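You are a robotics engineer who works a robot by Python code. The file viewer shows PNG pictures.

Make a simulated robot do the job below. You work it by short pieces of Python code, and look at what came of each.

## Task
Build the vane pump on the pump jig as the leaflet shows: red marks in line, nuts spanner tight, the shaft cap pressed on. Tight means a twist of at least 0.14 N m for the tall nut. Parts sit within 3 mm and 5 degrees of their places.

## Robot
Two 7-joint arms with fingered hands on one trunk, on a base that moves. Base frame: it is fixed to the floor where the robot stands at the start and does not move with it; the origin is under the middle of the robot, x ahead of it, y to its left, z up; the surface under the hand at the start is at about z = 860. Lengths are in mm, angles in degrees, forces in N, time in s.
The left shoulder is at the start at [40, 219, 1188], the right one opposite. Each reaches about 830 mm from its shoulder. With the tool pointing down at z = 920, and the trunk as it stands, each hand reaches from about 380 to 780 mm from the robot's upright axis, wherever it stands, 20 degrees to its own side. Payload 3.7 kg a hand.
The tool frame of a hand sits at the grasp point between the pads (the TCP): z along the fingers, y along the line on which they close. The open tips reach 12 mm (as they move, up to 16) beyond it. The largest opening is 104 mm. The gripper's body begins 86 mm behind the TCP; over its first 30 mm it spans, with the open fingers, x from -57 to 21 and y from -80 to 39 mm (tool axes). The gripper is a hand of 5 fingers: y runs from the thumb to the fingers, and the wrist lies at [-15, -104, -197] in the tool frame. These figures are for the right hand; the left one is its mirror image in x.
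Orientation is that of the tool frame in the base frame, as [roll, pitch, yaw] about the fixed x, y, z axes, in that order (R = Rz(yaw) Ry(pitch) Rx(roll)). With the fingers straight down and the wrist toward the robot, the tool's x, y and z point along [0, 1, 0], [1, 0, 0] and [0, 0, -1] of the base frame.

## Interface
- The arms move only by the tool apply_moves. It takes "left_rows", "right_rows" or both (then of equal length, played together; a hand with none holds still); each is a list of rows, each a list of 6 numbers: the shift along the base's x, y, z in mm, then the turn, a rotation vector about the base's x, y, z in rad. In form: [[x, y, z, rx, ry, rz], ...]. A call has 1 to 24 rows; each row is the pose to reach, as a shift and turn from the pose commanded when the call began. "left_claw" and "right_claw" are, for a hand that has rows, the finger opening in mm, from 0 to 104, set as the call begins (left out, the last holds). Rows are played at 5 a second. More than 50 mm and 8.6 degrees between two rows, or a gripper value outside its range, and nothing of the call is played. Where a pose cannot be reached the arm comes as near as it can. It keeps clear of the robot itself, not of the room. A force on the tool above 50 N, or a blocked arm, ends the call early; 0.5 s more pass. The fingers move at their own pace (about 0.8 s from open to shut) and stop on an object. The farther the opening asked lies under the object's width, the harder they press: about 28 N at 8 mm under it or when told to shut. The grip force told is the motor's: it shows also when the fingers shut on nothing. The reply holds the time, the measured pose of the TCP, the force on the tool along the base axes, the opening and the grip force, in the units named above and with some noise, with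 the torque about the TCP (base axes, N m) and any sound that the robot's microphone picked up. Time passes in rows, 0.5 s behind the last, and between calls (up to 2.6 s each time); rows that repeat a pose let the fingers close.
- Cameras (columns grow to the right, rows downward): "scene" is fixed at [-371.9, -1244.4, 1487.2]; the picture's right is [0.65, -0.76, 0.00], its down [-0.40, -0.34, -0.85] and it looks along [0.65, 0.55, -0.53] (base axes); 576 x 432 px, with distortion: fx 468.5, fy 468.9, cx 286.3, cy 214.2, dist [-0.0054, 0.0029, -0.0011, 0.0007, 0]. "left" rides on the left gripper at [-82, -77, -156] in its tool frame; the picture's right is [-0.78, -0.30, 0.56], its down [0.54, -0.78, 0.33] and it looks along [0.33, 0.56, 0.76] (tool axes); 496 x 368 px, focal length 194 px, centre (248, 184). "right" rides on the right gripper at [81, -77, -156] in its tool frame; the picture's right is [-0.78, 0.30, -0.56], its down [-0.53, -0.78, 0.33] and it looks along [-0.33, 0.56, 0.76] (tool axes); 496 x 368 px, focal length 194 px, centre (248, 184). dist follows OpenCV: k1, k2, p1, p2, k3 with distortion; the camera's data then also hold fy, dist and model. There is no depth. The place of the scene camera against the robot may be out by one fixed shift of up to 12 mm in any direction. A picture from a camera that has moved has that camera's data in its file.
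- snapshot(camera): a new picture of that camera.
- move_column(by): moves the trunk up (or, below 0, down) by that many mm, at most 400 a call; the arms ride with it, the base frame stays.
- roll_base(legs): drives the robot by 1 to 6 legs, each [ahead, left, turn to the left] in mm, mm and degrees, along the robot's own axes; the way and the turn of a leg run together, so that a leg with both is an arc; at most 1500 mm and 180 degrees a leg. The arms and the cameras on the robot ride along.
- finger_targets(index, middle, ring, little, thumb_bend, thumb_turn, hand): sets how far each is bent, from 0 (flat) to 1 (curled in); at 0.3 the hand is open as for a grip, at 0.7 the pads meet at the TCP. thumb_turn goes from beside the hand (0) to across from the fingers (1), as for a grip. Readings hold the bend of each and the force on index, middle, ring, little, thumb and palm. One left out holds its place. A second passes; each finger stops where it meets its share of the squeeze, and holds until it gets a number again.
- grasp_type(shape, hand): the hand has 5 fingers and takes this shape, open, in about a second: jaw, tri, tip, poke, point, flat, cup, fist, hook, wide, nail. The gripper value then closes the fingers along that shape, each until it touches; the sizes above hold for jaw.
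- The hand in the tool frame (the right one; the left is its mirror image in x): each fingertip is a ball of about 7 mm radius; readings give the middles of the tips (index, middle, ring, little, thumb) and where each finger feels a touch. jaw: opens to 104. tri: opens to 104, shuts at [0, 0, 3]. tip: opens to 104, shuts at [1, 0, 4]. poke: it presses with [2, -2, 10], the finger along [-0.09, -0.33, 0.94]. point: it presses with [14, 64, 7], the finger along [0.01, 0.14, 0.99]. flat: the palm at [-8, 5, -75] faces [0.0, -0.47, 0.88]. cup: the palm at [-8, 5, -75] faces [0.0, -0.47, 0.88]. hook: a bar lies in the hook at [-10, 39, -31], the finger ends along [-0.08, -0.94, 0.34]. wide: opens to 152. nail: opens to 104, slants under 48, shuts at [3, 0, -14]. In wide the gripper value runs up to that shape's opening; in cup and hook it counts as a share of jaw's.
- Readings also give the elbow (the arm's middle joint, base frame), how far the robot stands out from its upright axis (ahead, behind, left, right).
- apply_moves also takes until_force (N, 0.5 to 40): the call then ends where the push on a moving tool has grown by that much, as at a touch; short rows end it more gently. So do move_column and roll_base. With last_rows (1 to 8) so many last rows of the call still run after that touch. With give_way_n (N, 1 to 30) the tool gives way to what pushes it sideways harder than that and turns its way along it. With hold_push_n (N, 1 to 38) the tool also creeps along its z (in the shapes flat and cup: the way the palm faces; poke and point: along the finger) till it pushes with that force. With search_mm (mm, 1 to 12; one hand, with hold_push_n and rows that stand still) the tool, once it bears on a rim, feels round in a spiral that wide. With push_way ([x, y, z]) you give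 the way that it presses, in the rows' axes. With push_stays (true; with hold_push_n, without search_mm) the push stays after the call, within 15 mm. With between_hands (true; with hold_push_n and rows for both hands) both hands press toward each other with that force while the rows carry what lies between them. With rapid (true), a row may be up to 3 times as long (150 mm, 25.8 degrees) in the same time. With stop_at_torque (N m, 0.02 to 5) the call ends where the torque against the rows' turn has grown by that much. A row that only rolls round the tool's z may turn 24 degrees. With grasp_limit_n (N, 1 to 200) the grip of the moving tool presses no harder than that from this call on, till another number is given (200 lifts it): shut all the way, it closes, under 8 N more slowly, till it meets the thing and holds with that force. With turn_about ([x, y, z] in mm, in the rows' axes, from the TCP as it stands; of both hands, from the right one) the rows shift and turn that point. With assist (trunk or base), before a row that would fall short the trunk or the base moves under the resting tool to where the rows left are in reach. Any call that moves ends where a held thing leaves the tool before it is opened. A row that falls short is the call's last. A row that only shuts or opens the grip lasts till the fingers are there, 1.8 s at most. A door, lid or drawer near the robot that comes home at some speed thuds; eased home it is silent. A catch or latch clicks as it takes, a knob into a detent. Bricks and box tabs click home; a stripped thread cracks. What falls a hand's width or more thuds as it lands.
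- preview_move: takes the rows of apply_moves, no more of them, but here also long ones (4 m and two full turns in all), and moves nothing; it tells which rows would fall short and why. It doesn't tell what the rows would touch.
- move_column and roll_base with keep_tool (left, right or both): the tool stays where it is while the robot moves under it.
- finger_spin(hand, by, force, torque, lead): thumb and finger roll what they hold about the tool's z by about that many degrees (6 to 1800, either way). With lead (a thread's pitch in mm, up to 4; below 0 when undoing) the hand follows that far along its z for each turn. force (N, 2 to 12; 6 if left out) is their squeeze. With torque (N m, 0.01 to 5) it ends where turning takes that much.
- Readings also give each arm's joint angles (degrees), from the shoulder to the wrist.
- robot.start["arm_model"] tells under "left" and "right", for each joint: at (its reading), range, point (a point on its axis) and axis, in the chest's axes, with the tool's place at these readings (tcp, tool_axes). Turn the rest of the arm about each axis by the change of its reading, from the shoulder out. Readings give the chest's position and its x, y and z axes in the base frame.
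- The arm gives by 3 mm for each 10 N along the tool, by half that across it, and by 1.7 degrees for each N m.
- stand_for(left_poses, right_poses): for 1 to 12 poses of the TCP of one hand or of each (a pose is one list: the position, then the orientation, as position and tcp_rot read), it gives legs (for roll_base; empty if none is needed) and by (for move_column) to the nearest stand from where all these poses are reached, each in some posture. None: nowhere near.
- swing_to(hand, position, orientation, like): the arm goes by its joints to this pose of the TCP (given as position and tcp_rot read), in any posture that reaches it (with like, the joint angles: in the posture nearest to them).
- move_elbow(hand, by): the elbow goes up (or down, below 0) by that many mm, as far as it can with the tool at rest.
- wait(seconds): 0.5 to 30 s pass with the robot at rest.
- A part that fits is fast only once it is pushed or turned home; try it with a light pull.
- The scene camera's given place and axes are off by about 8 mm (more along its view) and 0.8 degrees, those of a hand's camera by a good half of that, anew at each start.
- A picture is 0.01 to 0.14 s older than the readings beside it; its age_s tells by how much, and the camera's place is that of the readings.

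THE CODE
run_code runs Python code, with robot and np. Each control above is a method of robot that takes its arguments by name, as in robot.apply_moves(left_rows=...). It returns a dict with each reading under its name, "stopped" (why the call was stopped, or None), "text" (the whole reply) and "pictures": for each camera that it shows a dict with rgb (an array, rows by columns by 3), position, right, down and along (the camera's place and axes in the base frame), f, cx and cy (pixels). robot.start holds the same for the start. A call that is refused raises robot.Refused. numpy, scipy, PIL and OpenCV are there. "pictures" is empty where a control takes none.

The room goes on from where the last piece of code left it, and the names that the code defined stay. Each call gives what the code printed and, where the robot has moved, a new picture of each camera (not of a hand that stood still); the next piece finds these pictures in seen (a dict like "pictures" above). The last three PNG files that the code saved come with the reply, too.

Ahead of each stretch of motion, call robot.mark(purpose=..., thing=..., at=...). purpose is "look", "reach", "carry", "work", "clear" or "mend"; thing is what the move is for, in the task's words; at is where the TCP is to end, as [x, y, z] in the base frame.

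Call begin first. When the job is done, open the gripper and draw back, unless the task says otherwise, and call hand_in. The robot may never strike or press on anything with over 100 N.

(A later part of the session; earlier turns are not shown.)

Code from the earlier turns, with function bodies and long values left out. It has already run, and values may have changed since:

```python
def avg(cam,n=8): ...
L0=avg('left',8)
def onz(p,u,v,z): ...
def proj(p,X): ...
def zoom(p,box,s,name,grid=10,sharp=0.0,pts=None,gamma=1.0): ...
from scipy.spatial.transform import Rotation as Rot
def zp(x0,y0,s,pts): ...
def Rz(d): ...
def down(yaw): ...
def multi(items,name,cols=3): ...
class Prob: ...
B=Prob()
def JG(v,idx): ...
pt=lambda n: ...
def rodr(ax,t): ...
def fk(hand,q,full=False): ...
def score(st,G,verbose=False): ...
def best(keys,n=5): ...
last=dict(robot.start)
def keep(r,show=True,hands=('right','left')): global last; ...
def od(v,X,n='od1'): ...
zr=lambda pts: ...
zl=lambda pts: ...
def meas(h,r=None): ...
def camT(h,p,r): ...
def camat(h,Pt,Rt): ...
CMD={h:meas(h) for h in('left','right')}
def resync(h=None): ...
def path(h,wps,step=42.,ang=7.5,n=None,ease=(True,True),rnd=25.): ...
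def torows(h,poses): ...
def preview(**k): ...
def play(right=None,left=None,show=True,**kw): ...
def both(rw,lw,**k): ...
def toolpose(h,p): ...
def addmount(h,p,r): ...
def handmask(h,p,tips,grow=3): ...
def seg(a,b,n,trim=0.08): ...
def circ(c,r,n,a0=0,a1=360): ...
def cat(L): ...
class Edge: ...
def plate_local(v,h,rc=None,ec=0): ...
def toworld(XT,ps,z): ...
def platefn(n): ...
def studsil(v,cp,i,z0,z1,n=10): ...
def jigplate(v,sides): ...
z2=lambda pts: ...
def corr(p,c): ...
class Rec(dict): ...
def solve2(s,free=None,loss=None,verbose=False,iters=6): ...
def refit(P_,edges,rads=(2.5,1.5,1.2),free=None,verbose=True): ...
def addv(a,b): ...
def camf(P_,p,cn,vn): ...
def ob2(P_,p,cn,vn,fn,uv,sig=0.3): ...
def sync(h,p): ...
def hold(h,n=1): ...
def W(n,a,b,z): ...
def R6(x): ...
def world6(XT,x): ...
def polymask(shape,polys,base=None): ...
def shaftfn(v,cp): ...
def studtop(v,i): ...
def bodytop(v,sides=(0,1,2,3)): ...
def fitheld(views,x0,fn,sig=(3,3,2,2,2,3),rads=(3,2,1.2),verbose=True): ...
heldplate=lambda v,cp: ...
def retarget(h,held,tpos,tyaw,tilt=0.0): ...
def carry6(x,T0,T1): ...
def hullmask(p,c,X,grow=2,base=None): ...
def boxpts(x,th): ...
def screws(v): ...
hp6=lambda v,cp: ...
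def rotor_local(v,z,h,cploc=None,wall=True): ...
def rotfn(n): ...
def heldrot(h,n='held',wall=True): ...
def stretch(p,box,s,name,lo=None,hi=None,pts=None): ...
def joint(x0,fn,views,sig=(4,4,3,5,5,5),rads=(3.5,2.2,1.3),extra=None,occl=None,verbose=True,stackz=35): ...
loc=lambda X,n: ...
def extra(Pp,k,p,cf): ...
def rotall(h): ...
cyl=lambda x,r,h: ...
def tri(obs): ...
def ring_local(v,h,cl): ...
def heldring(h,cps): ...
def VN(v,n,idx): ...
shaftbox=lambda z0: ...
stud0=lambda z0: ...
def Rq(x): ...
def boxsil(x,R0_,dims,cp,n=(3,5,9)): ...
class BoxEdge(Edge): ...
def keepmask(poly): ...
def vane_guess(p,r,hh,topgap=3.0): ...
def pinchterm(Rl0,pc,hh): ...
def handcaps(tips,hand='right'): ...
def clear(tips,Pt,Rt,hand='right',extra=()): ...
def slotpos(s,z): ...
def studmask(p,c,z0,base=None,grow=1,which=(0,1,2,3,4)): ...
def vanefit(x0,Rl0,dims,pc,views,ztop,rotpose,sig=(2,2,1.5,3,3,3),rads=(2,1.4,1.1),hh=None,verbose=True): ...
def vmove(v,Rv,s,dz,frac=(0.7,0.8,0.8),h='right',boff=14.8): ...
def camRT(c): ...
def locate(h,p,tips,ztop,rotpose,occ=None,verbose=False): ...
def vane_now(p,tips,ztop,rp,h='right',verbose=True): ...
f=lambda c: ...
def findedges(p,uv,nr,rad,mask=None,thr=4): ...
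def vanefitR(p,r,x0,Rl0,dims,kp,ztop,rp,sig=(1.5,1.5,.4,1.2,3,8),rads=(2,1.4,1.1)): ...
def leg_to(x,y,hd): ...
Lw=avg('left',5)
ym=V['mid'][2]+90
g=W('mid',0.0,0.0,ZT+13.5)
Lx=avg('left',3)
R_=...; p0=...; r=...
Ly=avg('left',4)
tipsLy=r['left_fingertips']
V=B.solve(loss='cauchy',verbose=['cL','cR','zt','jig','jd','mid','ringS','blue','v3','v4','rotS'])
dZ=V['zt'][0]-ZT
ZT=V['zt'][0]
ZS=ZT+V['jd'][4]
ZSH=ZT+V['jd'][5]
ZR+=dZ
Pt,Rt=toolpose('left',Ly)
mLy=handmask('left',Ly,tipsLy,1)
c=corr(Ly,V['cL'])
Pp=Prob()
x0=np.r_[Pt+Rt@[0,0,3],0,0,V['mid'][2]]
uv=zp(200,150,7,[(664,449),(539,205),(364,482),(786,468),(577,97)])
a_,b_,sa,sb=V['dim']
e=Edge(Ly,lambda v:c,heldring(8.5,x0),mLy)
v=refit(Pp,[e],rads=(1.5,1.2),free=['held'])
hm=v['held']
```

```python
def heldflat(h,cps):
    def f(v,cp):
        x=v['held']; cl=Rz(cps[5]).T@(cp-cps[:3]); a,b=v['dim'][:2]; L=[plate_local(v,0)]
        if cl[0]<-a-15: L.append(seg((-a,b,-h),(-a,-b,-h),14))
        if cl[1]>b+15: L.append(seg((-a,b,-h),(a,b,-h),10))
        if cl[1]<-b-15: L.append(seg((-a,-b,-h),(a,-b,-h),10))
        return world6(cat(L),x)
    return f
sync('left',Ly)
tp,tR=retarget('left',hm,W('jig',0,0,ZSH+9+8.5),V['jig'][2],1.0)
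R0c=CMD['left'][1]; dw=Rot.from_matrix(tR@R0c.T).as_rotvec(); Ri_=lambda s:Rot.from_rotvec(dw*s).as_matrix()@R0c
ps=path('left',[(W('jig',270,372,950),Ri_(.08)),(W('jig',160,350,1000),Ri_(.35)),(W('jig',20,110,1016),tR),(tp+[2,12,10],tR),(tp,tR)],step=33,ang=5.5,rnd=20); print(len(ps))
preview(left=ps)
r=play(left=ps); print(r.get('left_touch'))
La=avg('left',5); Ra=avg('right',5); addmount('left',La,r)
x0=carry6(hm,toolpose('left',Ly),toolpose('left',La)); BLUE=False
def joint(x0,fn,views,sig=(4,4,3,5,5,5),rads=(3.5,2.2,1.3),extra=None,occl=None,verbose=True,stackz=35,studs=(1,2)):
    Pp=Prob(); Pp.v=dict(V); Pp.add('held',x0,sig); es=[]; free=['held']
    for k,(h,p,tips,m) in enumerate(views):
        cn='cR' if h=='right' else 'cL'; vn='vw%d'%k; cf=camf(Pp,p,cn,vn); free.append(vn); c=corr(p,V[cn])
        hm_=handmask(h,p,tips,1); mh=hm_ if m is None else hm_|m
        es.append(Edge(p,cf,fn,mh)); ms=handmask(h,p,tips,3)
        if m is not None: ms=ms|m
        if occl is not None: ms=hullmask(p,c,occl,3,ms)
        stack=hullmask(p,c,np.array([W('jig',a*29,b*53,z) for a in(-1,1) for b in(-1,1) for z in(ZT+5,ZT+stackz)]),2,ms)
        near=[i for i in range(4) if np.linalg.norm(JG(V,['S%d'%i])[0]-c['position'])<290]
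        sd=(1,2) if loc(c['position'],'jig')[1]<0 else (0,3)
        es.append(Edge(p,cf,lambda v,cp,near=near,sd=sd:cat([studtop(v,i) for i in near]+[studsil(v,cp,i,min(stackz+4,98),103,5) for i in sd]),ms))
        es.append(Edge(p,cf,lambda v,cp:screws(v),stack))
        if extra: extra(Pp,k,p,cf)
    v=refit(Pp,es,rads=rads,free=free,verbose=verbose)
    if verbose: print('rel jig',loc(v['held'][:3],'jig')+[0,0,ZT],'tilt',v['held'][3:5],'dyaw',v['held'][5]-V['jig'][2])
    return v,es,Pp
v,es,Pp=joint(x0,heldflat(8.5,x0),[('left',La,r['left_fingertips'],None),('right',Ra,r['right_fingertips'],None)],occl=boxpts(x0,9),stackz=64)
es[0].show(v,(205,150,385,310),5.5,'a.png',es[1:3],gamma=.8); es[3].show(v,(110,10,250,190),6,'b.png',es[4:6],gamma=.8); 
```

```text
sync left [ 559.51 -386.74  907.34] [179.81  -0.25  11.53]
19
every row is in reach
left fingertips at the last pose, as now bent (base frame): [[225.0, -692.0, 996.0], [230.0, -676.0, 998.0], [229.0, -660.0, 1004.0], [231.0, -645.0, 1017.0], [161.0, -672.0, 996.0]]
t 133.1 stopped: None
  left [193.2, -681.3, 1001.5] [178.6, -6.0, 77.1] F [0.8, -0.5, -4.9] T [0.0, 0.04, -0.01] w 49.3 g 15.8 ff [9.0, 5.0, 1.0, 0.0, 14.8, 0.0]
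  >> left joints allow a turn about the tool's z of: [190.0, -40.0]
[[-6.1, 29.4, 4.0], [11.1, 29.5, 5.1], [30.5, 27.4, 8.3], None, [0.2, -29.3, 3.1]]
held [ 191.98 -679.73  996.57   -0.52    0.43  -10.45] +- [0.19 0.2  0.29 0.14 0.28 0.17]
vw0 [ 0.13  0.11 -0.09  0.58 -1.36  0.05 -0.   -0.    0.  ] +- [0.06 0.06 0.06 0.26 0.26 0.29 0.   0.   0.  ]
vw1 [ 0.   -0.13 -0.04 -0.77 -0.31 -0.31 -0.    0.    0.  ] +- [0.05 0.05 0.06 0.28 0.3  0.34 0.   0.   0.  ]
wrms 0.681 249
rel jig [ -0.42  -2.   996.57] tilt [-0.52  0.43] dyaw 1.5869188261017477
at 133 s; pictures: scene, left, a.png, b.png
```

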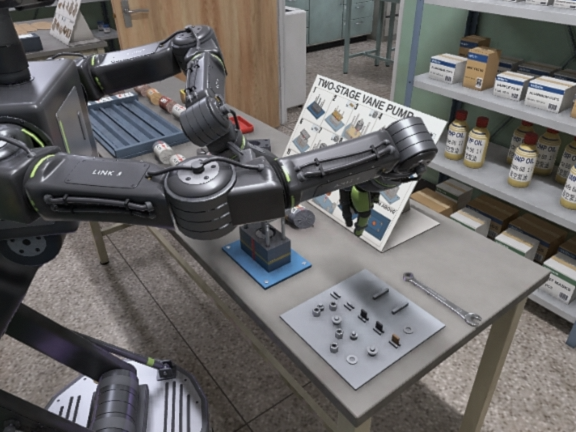

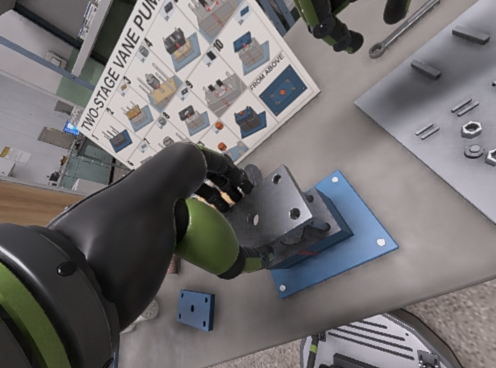

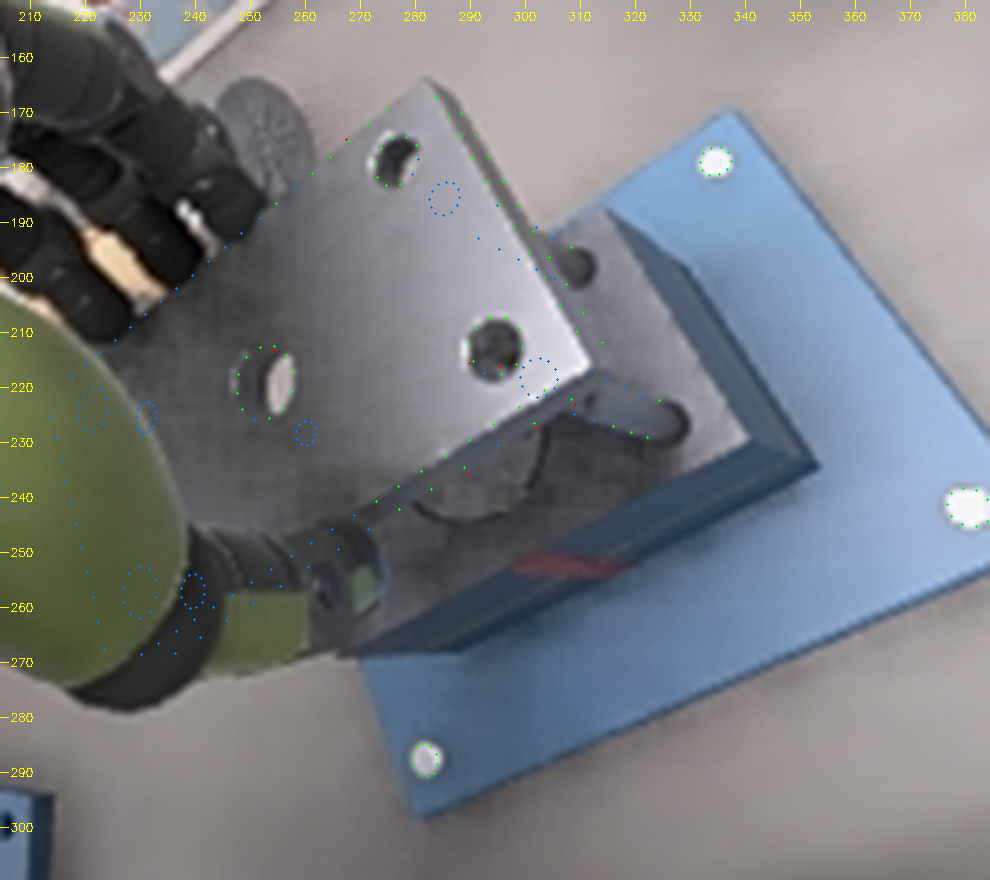

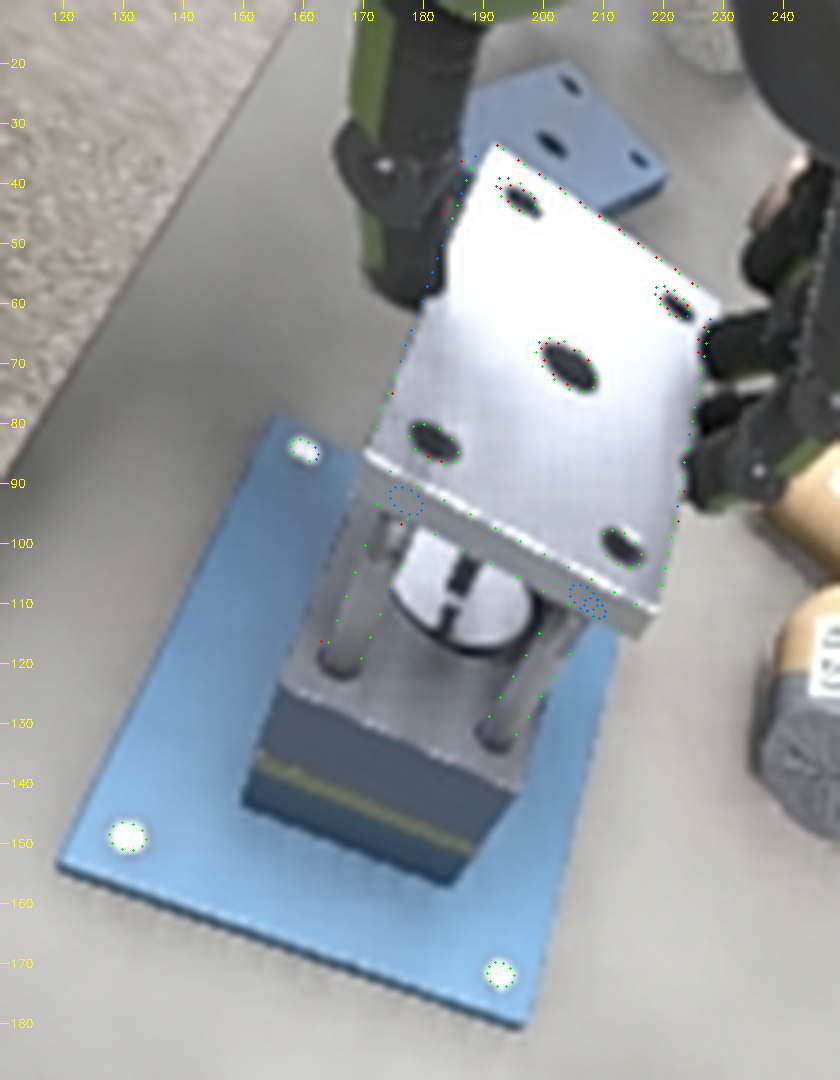

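```python
a_,b_,sa,sb=V['dim']
def extra(Pp,k,p,cf):
    if k==0: L=[(sa,-sb,0),(-sa,-sb,0),(0,0,0)]; uv=zp(205,150,5.5,[(394,161),(494,350),(263,383)])
    else: L=[(-sa,sb,0),(sa,sb,0),(0,0,0),(-sa,-sb,0),(sa,-sb,0)]; uv=zp(110,10,6,[(521,200),(678,306),(569,367),(434,441),(621,546)])
    Pp.terms.append(lambda v:(proj(cf(v),np.array(L)@R6(v['held']).T+v['held'][:3])-uv)/0.2)
x1=v['held']+[0.8,0,-1,-1.5,0,-1]
v,es,Pp=joint(x1,heldflat(8.5,x0),[('left',La,r['left_fingertips'],None),('right',Ra,r['right_fingertips'],None)],occl=boxpts(x0,9),stackz=64,extra=extra,rads=(3,2.5,2,1.5,1.2))
es[0].show(v,(225,150,345,260),8,'a.png',es[1:3],gamma=.8); es[3].show(v,(150,25,240,145),8,'b.png',es[4:6],gamma=.8); 
```

```text
held [ 192.7  -679.6   996.33   -0.57   -0.46  -11.5 ] +- [0.16 0.19 0.27 0.13 0.23 0.11]
vw0 [ 0.14  0.12 -0.07  0.47 -1.33  0.11 -0.   -0.    0.  ] +- [0.06 0.05 0.06 0.25 0.25 0.28 0.   0.   0.  ]
vw1 [ 0.03 -0.13 -0.07 -0.73 -0.17 -0.42 -0.    0.   -0.  ] +- [0.05 0.05 0.06 0.28 0.29 0.33 0.   0.   0.  ]
wrms 0.621 281
rel jig [  0.26  -1.72 996.33] tilt [-0.57 -0.46] dyaw 0.5387108435442194
at 133 s; pictures: a.png, b.png
```

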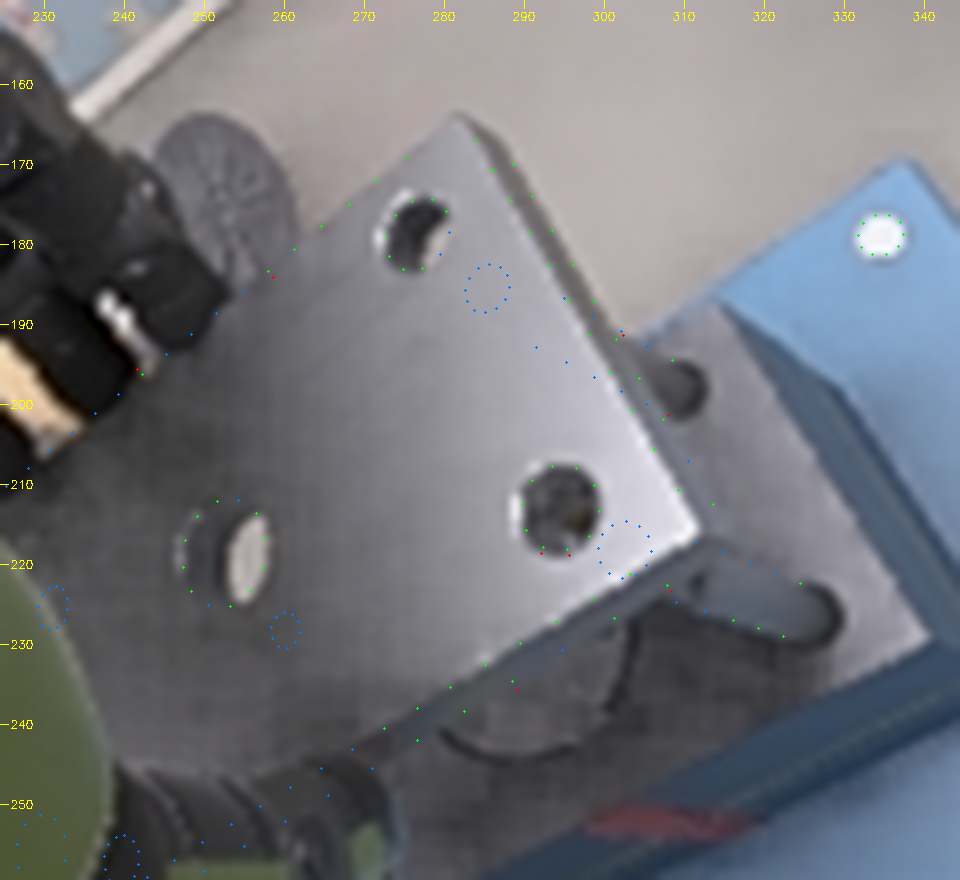

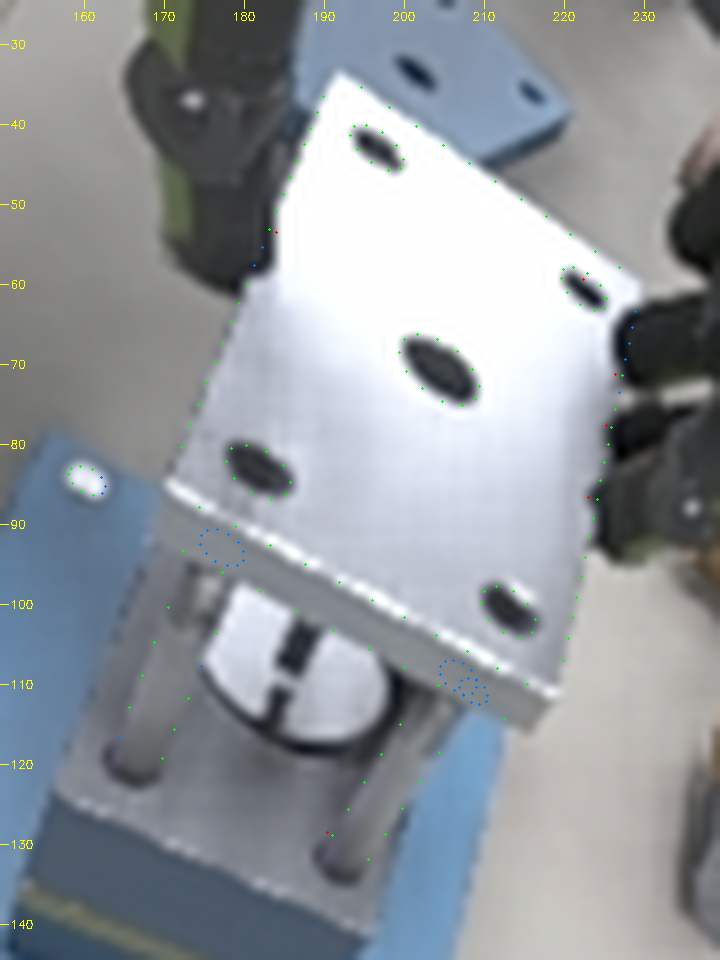

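```python
hx=v['held'].copy(); Lprev=La
tp,tR=retarget('left',hx,W('jig',0,0,ZS+2.5+8.5),V['jig'][2],0.8)
r=play(left=[(tp+[0,0,2.5],tR),(tp,tR)])
La=avg('left',4); Ra=avg('right',4); x0=carry6(hx,toolpose('left',Lprev),toolpose('left',La))
v,es,Pp=joint(x0,heldflat(8.5,x0),[('left',La,r['left_fingertips'],None),('right',Ra,r['right_fingertips'],None)],occl=boxpts(x0,9),stackz=64,rads=(2.5,2,1.5,1.2))
es[3].show(v,(150,25,240,145),8,'b.png',es[4:6],gamma=.8); 
```

```text
t 134.5 stopped: None
  left [195.1, -677.7, 995.2] [178.9, -6.4, 76.5] F [1.1, 0.1, -4.9] T [0.01, -0.03, -0.02] w 49.6 g 16.2 ff [8.6, 4.7, 1.1, 0.1, 14.7, 0.0]
  >> left joints allow a turn about the tool's z of: [190.0, -40.0]
held [ 194.8  -676.68  988.72    0.4     0.21  -12.47] +- [0.17 0.19 0.28 0.14 0.27 0.13]
vw0 [ 0.1   0.11 -0.12  0.64 -0.86  0.36  0.   -0.    0.  ] +- [0.06 0.06 0.06 0.26 0.25 0.28 0.   0.   0.  ]
vw1 [ 0.02 -0.13 -0.06 -0.6  -0.25 -0.39 -0.    0.    0.  ] +- [0.05 0.05 0.06 0.28 0.29 0.34 0.   0.   0.  ]
wrms 0.581 272
rel jig [  1.7    1.57 988.72] tilt [0.4  0.21] dyaw -0.42467158063582033
at 135 s; pictures: scene, left, b.png
```

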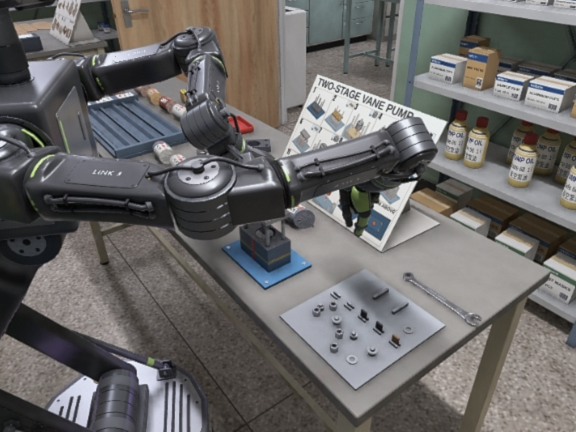

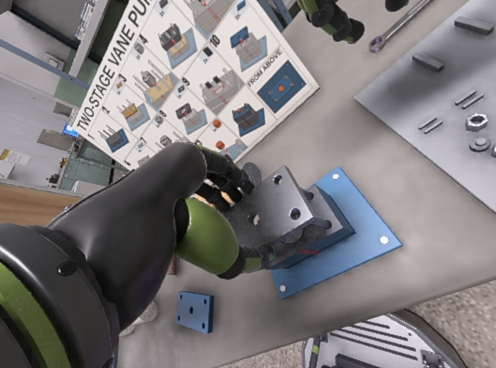

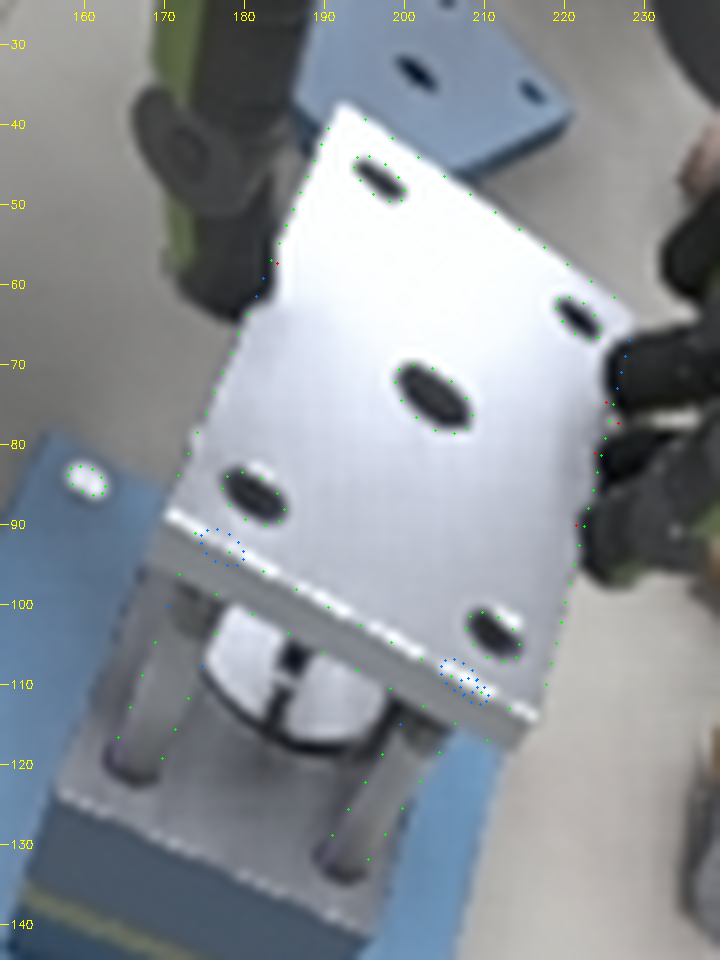

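```python
hx=v['held'].copy(); Lprev=La
tp,tR=retarget('left',hx,W('jig',0,0,hx[2]),V['jig'][2]-0.1,0.0)
r=play(left=[(tp+[0,0,d],tR) for d in(4,2,0,-2,-4.5,-8,-13,-20,-28,-36,-44,-50)],until_force=3.5); print(r.get('left_touch'))
La=avg('left',3); Ra=avg('right',3)
multi([(La,(215,150,365,290),4.5),(Ra,(110,30,260,170),4.5)],'a.png',2)
```

```text
t 138.2 stopped: stopped in row 12 (left hand): the force on the tool changed by as much as was asked; the commanded pose now lies on the row's line, as far along as the tool got
  left [190.4, -677.4, 947.4] [179.0, -6.5, 76.9] F [-3.9, 0.7, -3.0] T [0.04, 0.07, 0.01] w 40.9 g 12.5 ff [8.0, 0.0, 0.1, 0.8, 10.8, 0.1]
  >> left joints allow a turn about the tool's z of: [190.0, -40.0] | stopped in row 12 (left hand): the force on the tool changed by as much as was asked; the commanded pose now lies on the row's line, as far along as the tool got
[[-9.6, 31.6, 12.5], None, None, [44.0, 24.8, -12.1], [-0.2, -25.0, 4.0]]
at 138 s; pictures: scene, left, a.png
```

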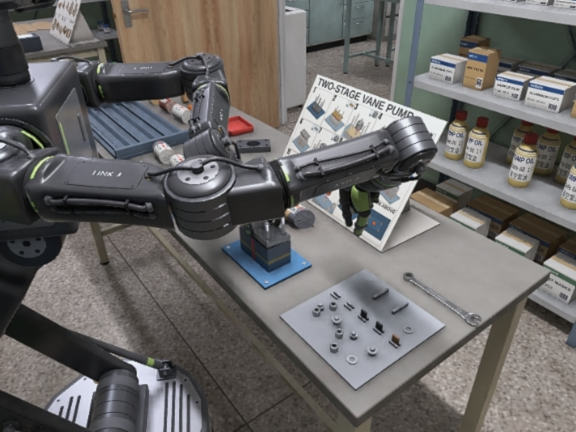

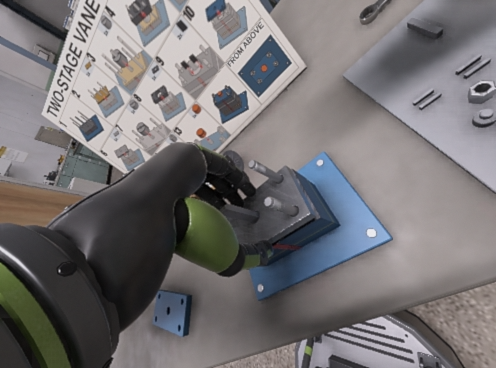

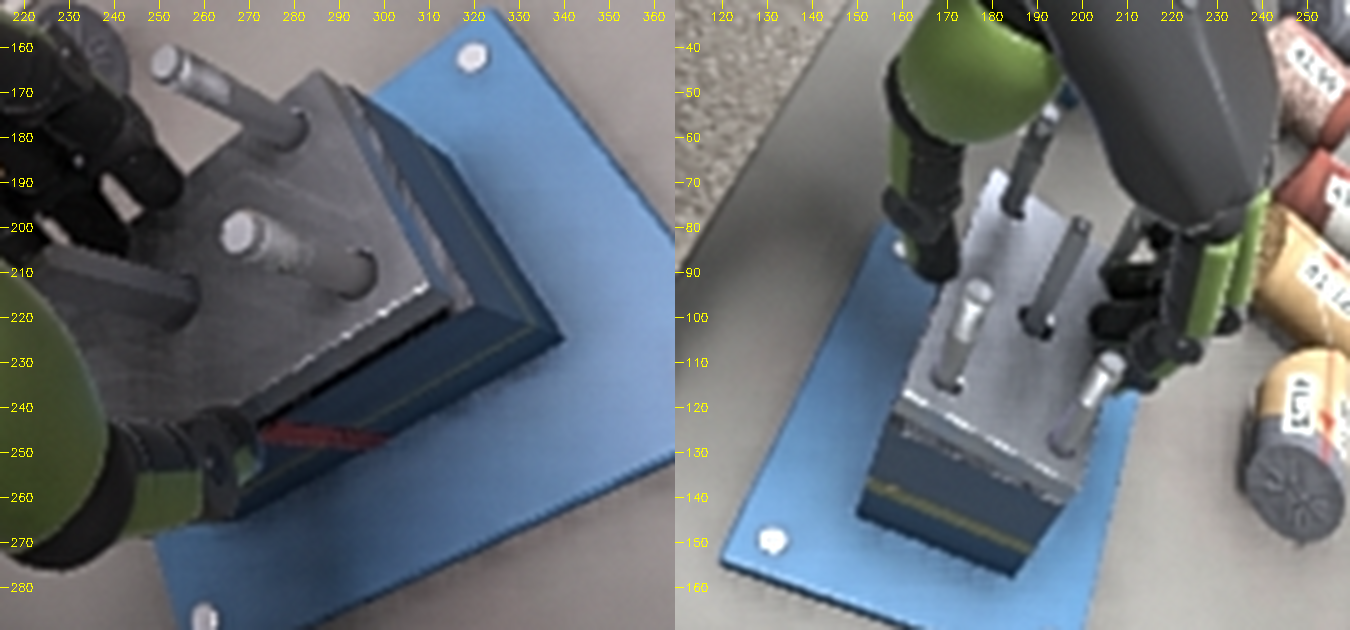

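```python
p0,R_=CMD['left']
robot.mark(purpose='clear',thing='middle plate',at=[192,-678,1004])
r=play(left=[(p0,R_),(p0+[0.5,0,1],R_)]+path('left',[(p0+[1,0,58],None)],step=30,ease=(True,False)),left_claw=66)
La=avg('left',4); Ra=avg('right',4); addmount('left',La,r)
x0=np.r_[W('jig',0,0,ZR+8.6),0,0,V['jig'][2]]
v,es,Pp=joint(x0,heldflat(8.5,x0),[('left',La,r['left_fingertips'],studmask(La,corr(La,V['cL']),932)),('right',Ra,r['right_fingertips'],studmask(Ra,corr(Ra,V['cR']),932))],stackz=73,rads=(3,2,1.2),sig=(1,1,3,3,3,1))
multi([(La,(215,160,365,300),4.5),(Ra,(110,40,260,180),4.5)],'a.png',2)
```

```text
t 140.4 stopped: None
  left [193.5, -675.7, 1003.2] [178.9, -6.4, 77.0] F [0.2, 1.0, -0.2] T [0.01, -0.01, 0.01] w 67.4 g 0.1 ff [0.1, 0.1, 0.1, 0.0, 0.0, 0.0]
  >> left joints allow a turn about the tool's z of: [190.0, -40.0]
held [ 193.23 -677.49  933.44    0.61    0.28  -11.87] +- [0.16 0.21 0.38 0.26 0.49 0.15]
vw0 [ 0.09  0.04 -0.06  0.27 -0.66 -0.05 -0.   -0.    0.  ] +- [0.06 0.06 0.06 0.29 0.28 0.3  0.   0.   0.  ]
vw1 [ 0.01 -0.18 -0.11 -0.99 -0.   -0.28 -0.    0.   -0.  ] +- [0.05 0.05 0.06 0.3  0.31 0.35 0.   0.   0.  ]
wrms 0.526 201
rel jig [  0.33   0.44 933.44] tilt [0.61 0.28] dyaw 0.16829298306465112
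at 140 s; pictures: scene, left, a.png
```

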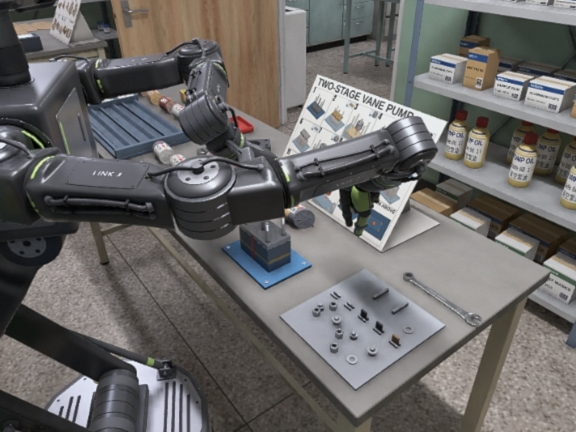

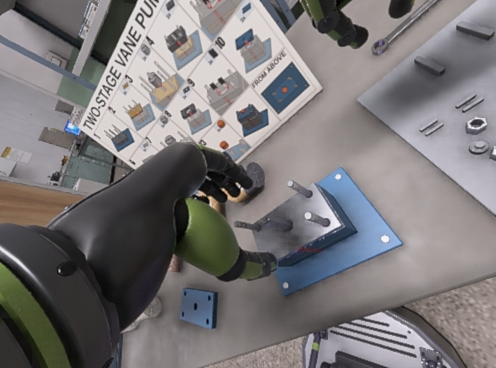

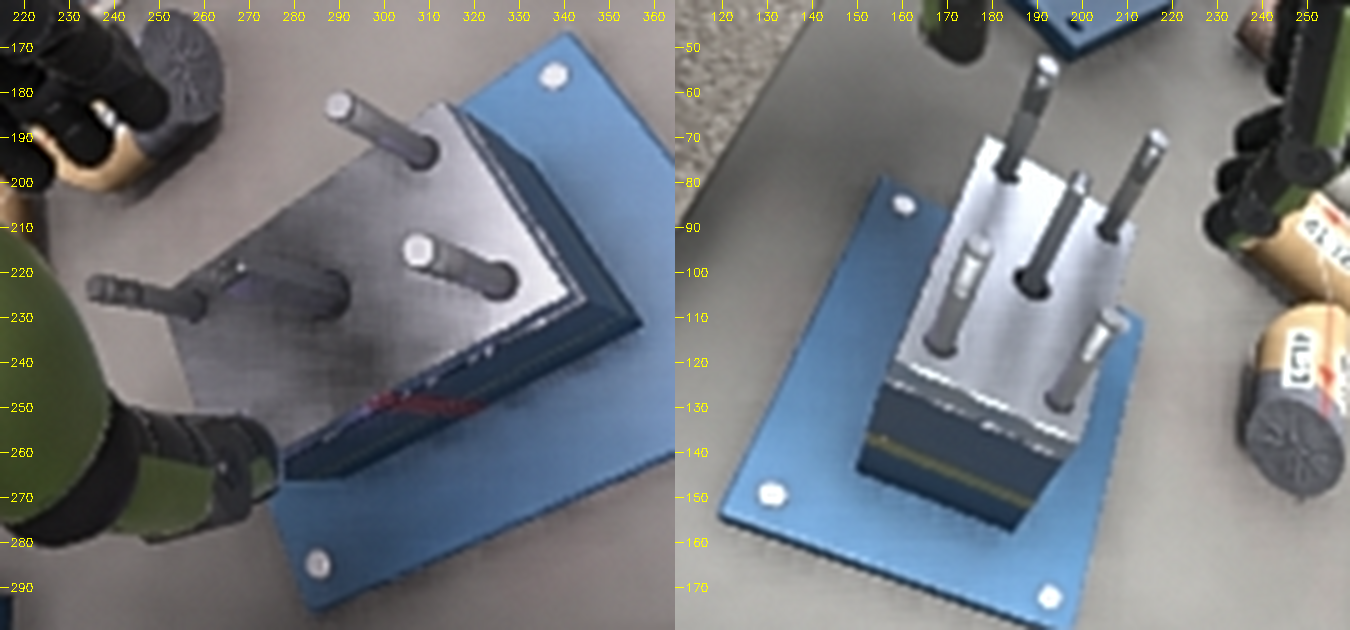

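```python
ZM=933.2
c=corr(L0,V['cL'])
for n,q in dict(core35a=(388,168),core35b=(424,186),core42a=(305,172),core42b=(333,160),core50a=(338,238),core50b=(374,236)).items(): print(n,onz(c,*q,ZT+22).round(0))
robot.mark(purpose='reach',thing='short rotor',at=[441,-179,874])
sync('left',La); g=np.r_[V['rotS'][:2],930]
ps=path('left',[(W('jig',30,130,1010),72),(g+[-12,-25,45],58),(g+[0,0,18],58),(g,58)],step=42,rnd=20); print(len(ps))
r=play(left=ps,left_claw=52)
Lb=avg('left',5); addmount('left',Lb,r); tipsLb=r['left_fingertips']
zoom(Lb,(230,180,330,280),9,'a.png',sharp=.3,pts=proj(corr(Lb,V['cL']),pt('rotS')(V)));
```

```text
core35a [ 450. -246.  882.]
core35b [ 384. -269.  882.]
core42a [553. -92. 882.]
core42b [ 538. -167.  882.]
core50a [365. -78. 882.]
core50b [ 340. -142.  882.]
sync left [ 192.78 -675.53 1003.01] [178.94  -6.32  77.03]
16
t 143.2 stopped: None
  left [332.8, -393.4, 994.8] [180.0, 0.1, 65.5] F [-0.1, 0.2, 0.0] T [0.04, -0.03, 0.02] w 51.6 g 0.0 ff [0.0, 0.0, 0.0, 0.0, 0.0, 0.1]
  >> left hand out of reach, approached as far as the arm can: row 9 (row 9: joint 4 at its end (1 is at the shoulder); short by 21.0 mm and 1.0 degrees) | left joints allow a turn about the tool's z of: [260.0, -80.0]
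at 143 s; pictures: scene, left, a.png
```

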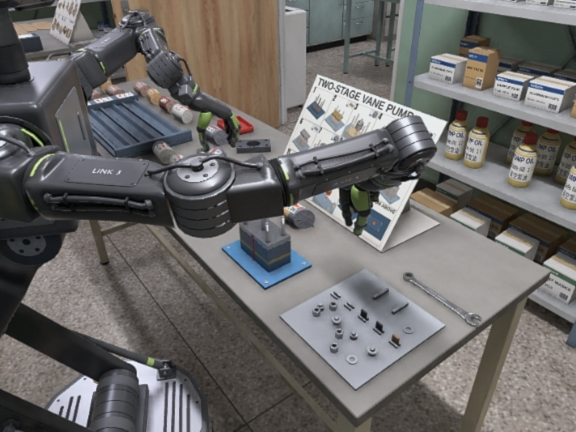

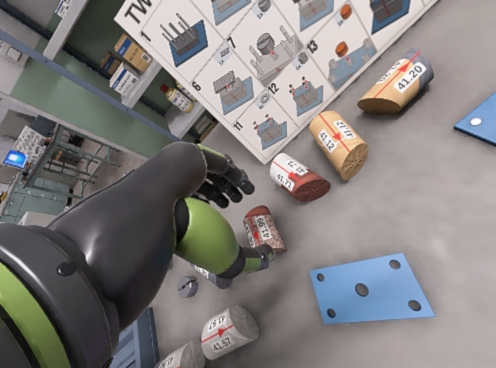

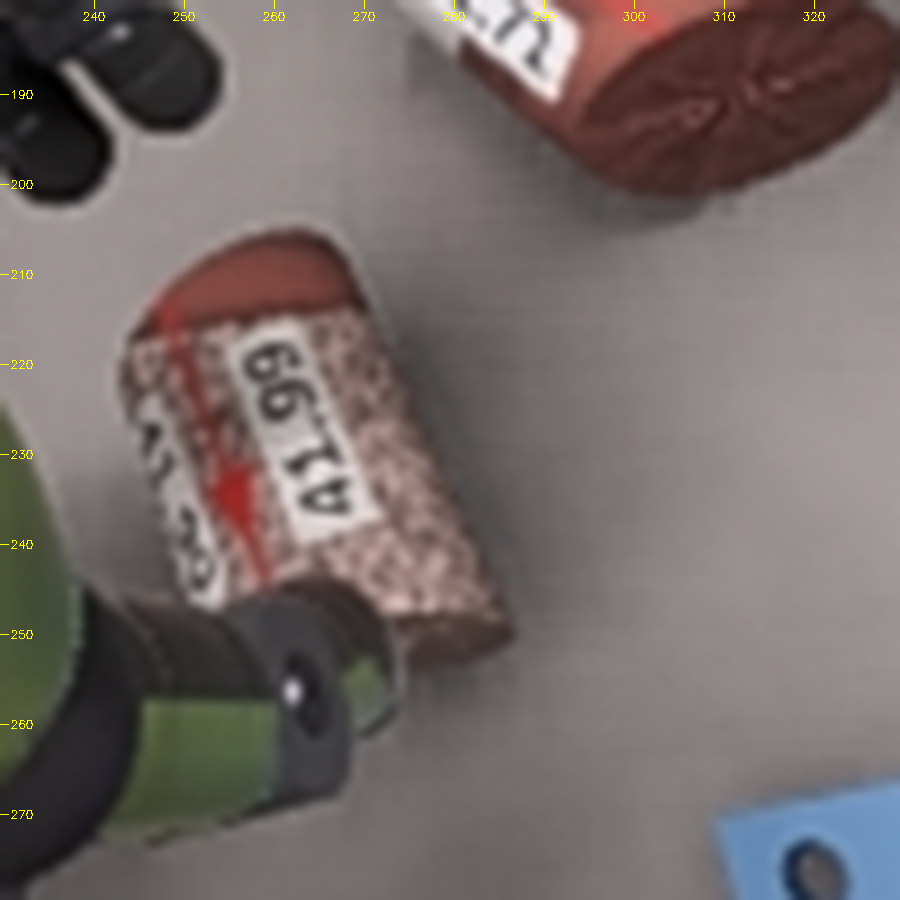

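```python
_play=play
def play(right=None,left=None,show=True,check=True,**kw):
    mv={h:ps for h,ps in(('right',right),('left',left)) if ps is not None}
    if check and max(len(p) for p in mv.values())>3 and 'turn_about' not in kw:
        pv=robot.preview_move(**{h+'_rows':torows(h,ps) for h,ps in mv.items()})
        if 'every row is in reach' not in pv['text']: print(pv['text']); raise RuntimeError('not in reach')
    r=_play(right=right,left=left,show=show,**kw)
    if 'out of reach' in r['text']:
        for h in mv: resync(h)
    return r
sync('left',Lb); print(last['left_joint angles'],last['left_elbow'])
E12=Edge(Lb,camf(B,Lb,'cL','Lb'),platefn('blue'),handmask('left',Lb,tipsLb)); V=refit(B,[E12],rads=(2.5,1.3),verbose=['blue','cL'])
ps=path('left',[((425,-300,985),56),(g+[8,-15,30],56),(g,58)],step=38,rnd=20); print(len(ps))
preview(left=ps);
```

```text
sync left [ 333.86 -392.78  995.01] [179.92   0.07  65.58]
[110.6, 63.1, -105.9, 144.4, 60.3, -87.5, 96.7] [361.7, -68.2, 1221.3]
cL [-0.26 -0.65  0.18  0.3   2.85  2.93  0.32 -0.43 -1.1 ] +- [0.08 0.08 0.05 0.47 0.51 0.73 0.2  0.3  0.27]
blue [ 238.69 -393.25  -34.98    9.85] +- [0.3  0.29 0.07 0.4 ]
wrms 0.505 2731
9
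every row is in reach
left fingertips at the last pose, as now bent (base frame): [[467.0, -205.0, 926.0], [476.0, -191.0, 926.0], [486.0, -178.0, 929.0], [496.0, -166.0, 943.0], [414.0, -165.0, 927.0]]
at 143 s; pictures: scene
```

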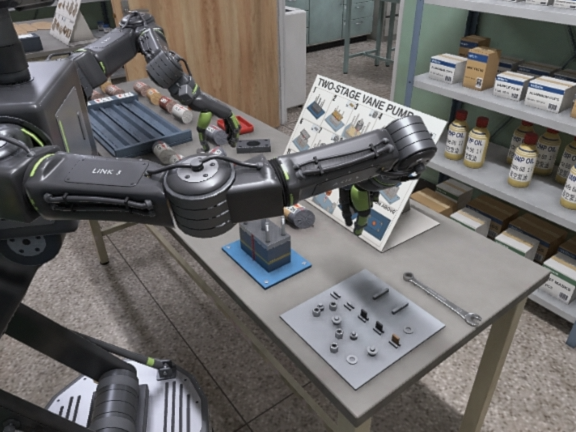

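```python
r=play(left=ps)
Lb=avg('left',5); addmount('left',Lb,r); tipsLb=r['left_fingertips']
zoom(Lb,(245,195,305,255),15,'a.png',sharp=.3,pts=proj(corr(Lb,V['cL']),pt('rotS')(V)));
```

```text
t 146.0 stopped: None
  left [442.7, -180.7, 930.1] [-179.9, -0.3, 57.8] F [0.8, 0.1, -0.4] T [0.01, 0.0, -0.01] w 51.6 g 0.1 ff [0.0, 0.1, 0.1, 0.0, 0.0, 0.0]
  >> left joints allow a turn about the tool's z of: [200.0, -130.0]
at 146 s; pictures: scene, left, a.png
```

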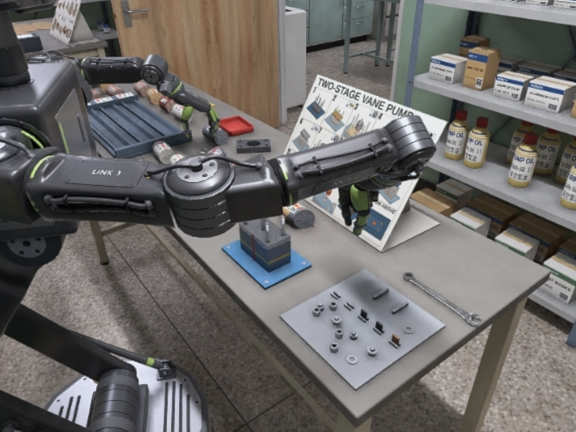

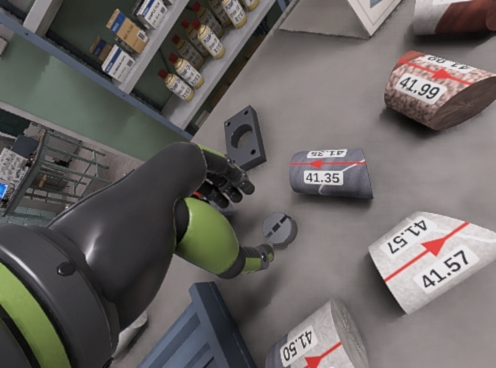

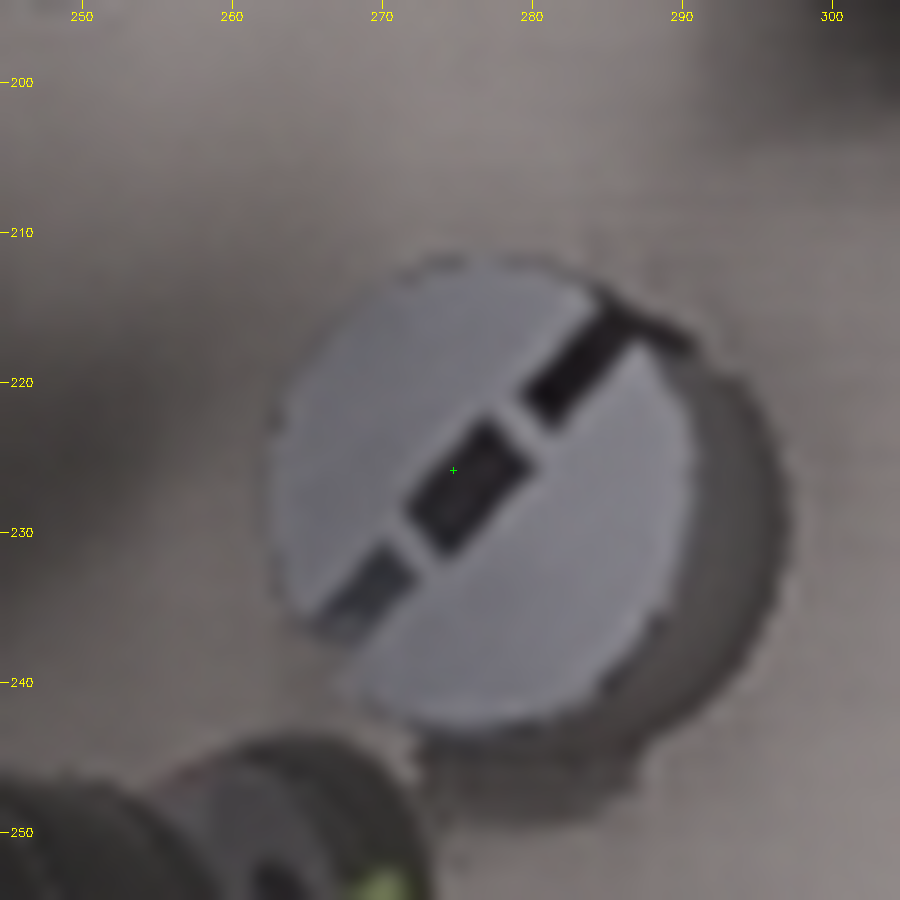

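```python
c=corr(Lb,V['cL']); m=onz(c,*zp(245,195,15,[(469,489)])[0],ZT+18.3)
B.add('rS',[m[0],m[1],-14.3,18.3],[20,20,20,1.0]); B.terms.append(lambda v:(v['rotS']-v['rS'][[0,1,3]])/0.05)
mLb=handmask('left',Lb,tipsLb,1); cfb=camf(B,Lb,'cL','Lb2')
Er2=Edge(Lb,cfb,rotfn('rS'),mLb); Eq2=Edge(Lb,cfb,platefn('ringS'),mLb)
V=refit(B,[Er2,Eq2],rads=(2.2,1.5,1.1),verbose=['cL','zt','rd','rS','ringS','Lb2','jig']); ZT=V['zt'][0]
Er2.show(V,(255,205,305,252),14,'a.png')
sync('left',Lb); yw=V['rS'][2]+90-18; Rg=down(yw); g=np.r_[V['rS'][:2],ZT+14.0]-Rg@[2.5,0.0,0]
r=play(left=path('left',[(g+[0,0,32],yw),(g,yw)],step=18,rnd=8))
Lc_=avg('left',3); Pt,Rt=toolpose('left',Lc_); e=Rt.T@(np.r_[V['rS'][:2],ZT+18.3]-Pt); print('rotor top in tool',e)
if abs(e[0]-2.5)<2.5 and abs(e[1])<2.5 and abs(e[2]+4.3)<2:
    r=play(left=hold('left',1),left_claw=23,grasp_limit_n=16); print(r['left_fingertips'],r.get('left_touch'))
    robot.mark(purpose='carry',thing='short rotor',at=[193,-678,947])
Ld=avg('left',3); zoom(Ld,(215,180,295,260),8,'b.png',gamma=.7);
```

```text
cL [-0.29 -0.62  0.19  0.17  2.49  3.    0.29 -0.38 -1.13] +- [0.07 0.07 0.05 0.46 0.48 0.71 0.2  0.29 0.26]
zt [860.17] +- [0.29]
jig [ 192.67 -677.75  -12.03] +- [0.29 0.32 0.06]
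ringS [ 574.62 -266.14 -134.07   18.93] +- [0.4  0.35 0.12 0.42]
rd [18.16  2.94  5.06  2.07  7.77] +- [0.1  0.14 0.19 0.1  0.27]
rS [ 440.12 -179.5   -13.78   18.97] +- [0.42 0.38 0.62 0.43]
Lb2 [ 0.05 -0.07 -0.   -0.44 -0.33  0.17  0.    0.    0.  ] +- [0.06 0.06 0.07 0.31 0.31 0.36 0.   0.   0.  ]
wrms 0.504 2924
sync left [ 441.16 -180.56  930.94] [-179.75   -0.13   57.79]
t 147.5 stopped: None
  left [440.4, -186.0, 874.5] [179.8, 0.0, 58.2] F [-0.7, -0.5, -0.4] T [-0.01, 0.0, 0.01] w 51.6 g 0.0 ff [0.0, 0.0, 0.0, 0.1, 0.1, 0.0]
  >> left joints allow a turn about the tool's z of: [200.0, -120.0]
rotor top in tool [ 4.23 -2.32 -5.19]
t 148.6 stopped: None
  left [439.8, -186.1, 873.2] [179.8, 0.0, 58.2] F [-0.2, -0.1, 0.5] T [-0.01, -0.02, 0.03] w 33.0 g 11.1 ff [4.6, 4.2, 0.0, 0.0, 8.2, 0.0]
  >> left joints allow a turn about the tool's z of: [200.0, -120.0]
[[-5.5, 22.1, 3.4], [11.5, 24.7, 3.0], [28.8, 18.9, 0.4], [41.8, 20.3, -12.8], [-0.9, -20.6, 1.6]] [[-2.9, 17.6, 3.0], [10.2, 18.1, 3.7], None, None, [1.5, -15.5, 2.4]]
at 149 s; pictures: scene, left, a.png, b.png
```

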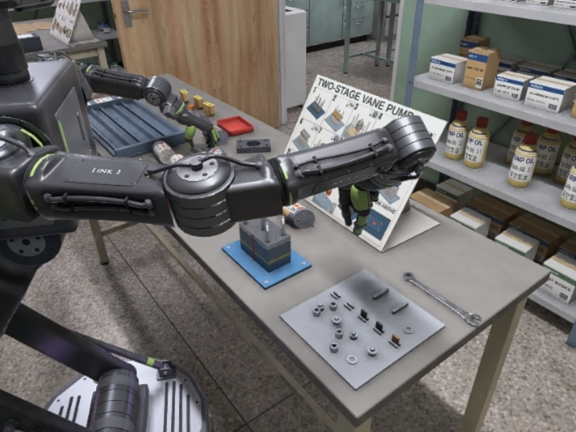

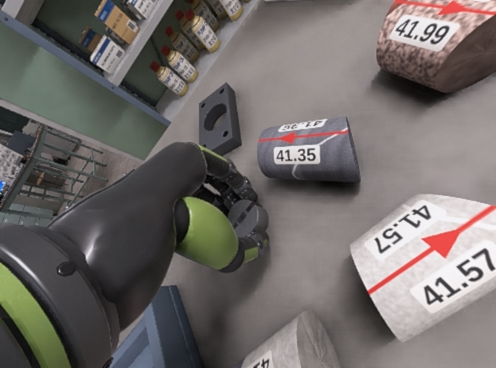

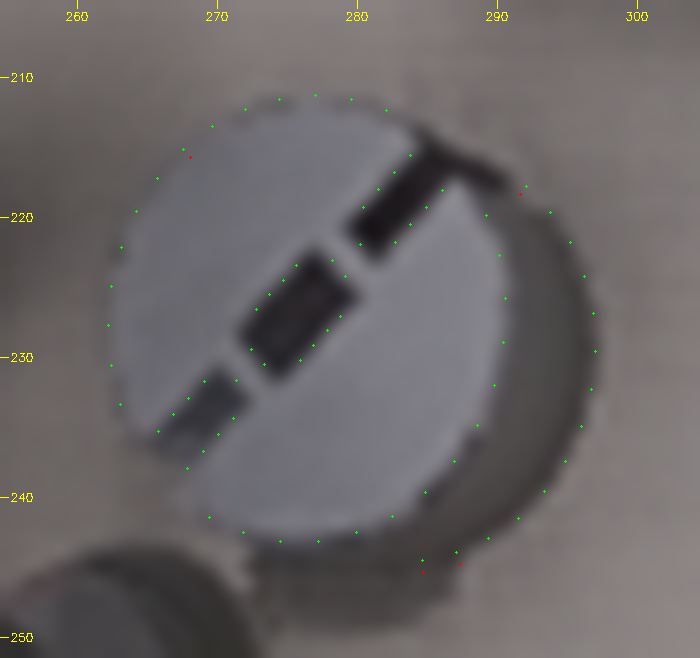

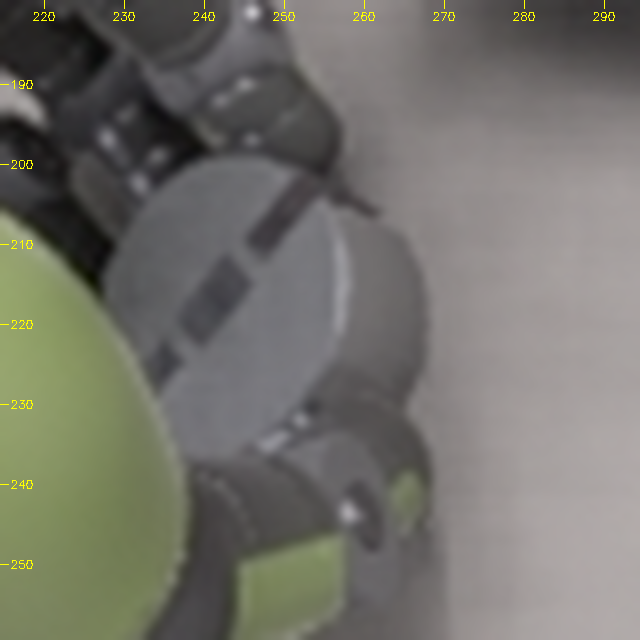

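```python
p0=CMD['left'][0]; yw=V['jig'][2]+90-20; Rg=down(yw); g=W('jig',0,0,ZSH+9+13.5)-Rg@[4,1,0]
ps=path('left',[(p0+[0,0,75],58),((430,-310,1000),56),((345,-500,1018),54),(g+[0,0,18],yw),(g,yw)],step=42,rnd=14); print(len(ps))
r=play(left=ps); print(r.get('left_touch'))
La=avg('left',5); Ra=avg('right',5); addmount('left',La,r)
Pt,Rt=toolpose('left',La); x0=np.r_[Pt+Rt@[4,1,-5.3],0,0,V['jig'][2]]
vv=dict(V); vv['held']=x0; cR_=corr(Ra,V['cR']); cL_=corr(La,V['cL'])
multi([(La,(215,180,295,260),8,proj(cL_,rotall(18.7)(vv,cL_['position'])[0])),(Ra,(165,30,245,110),8,proj(cR_,rotall(18.7)(vv,cR_['position'])[0]))],'a.png',2)
```

```text
18
t 152.8 stopped: None
  left [189.4, -686.4, 1001.7] [179.9, -0.1, 57.7] F [0.6, -0.6, -1.1] T [0.03, 0.03, 0.01] w 28.8 g 16.4 ff [6.7, 6.3, 0.1, 0.0, 12.5, 0.0]
  >> left joints allow a turn about the tool's z of: [180.0, -70.0]
[[-4.3, 16.0, 4.2], [11.0, 19.3, 4.1], None, None, [0.6, -15.5, 2.6]]
at 153 s; pictures: scene, left, a.png
```

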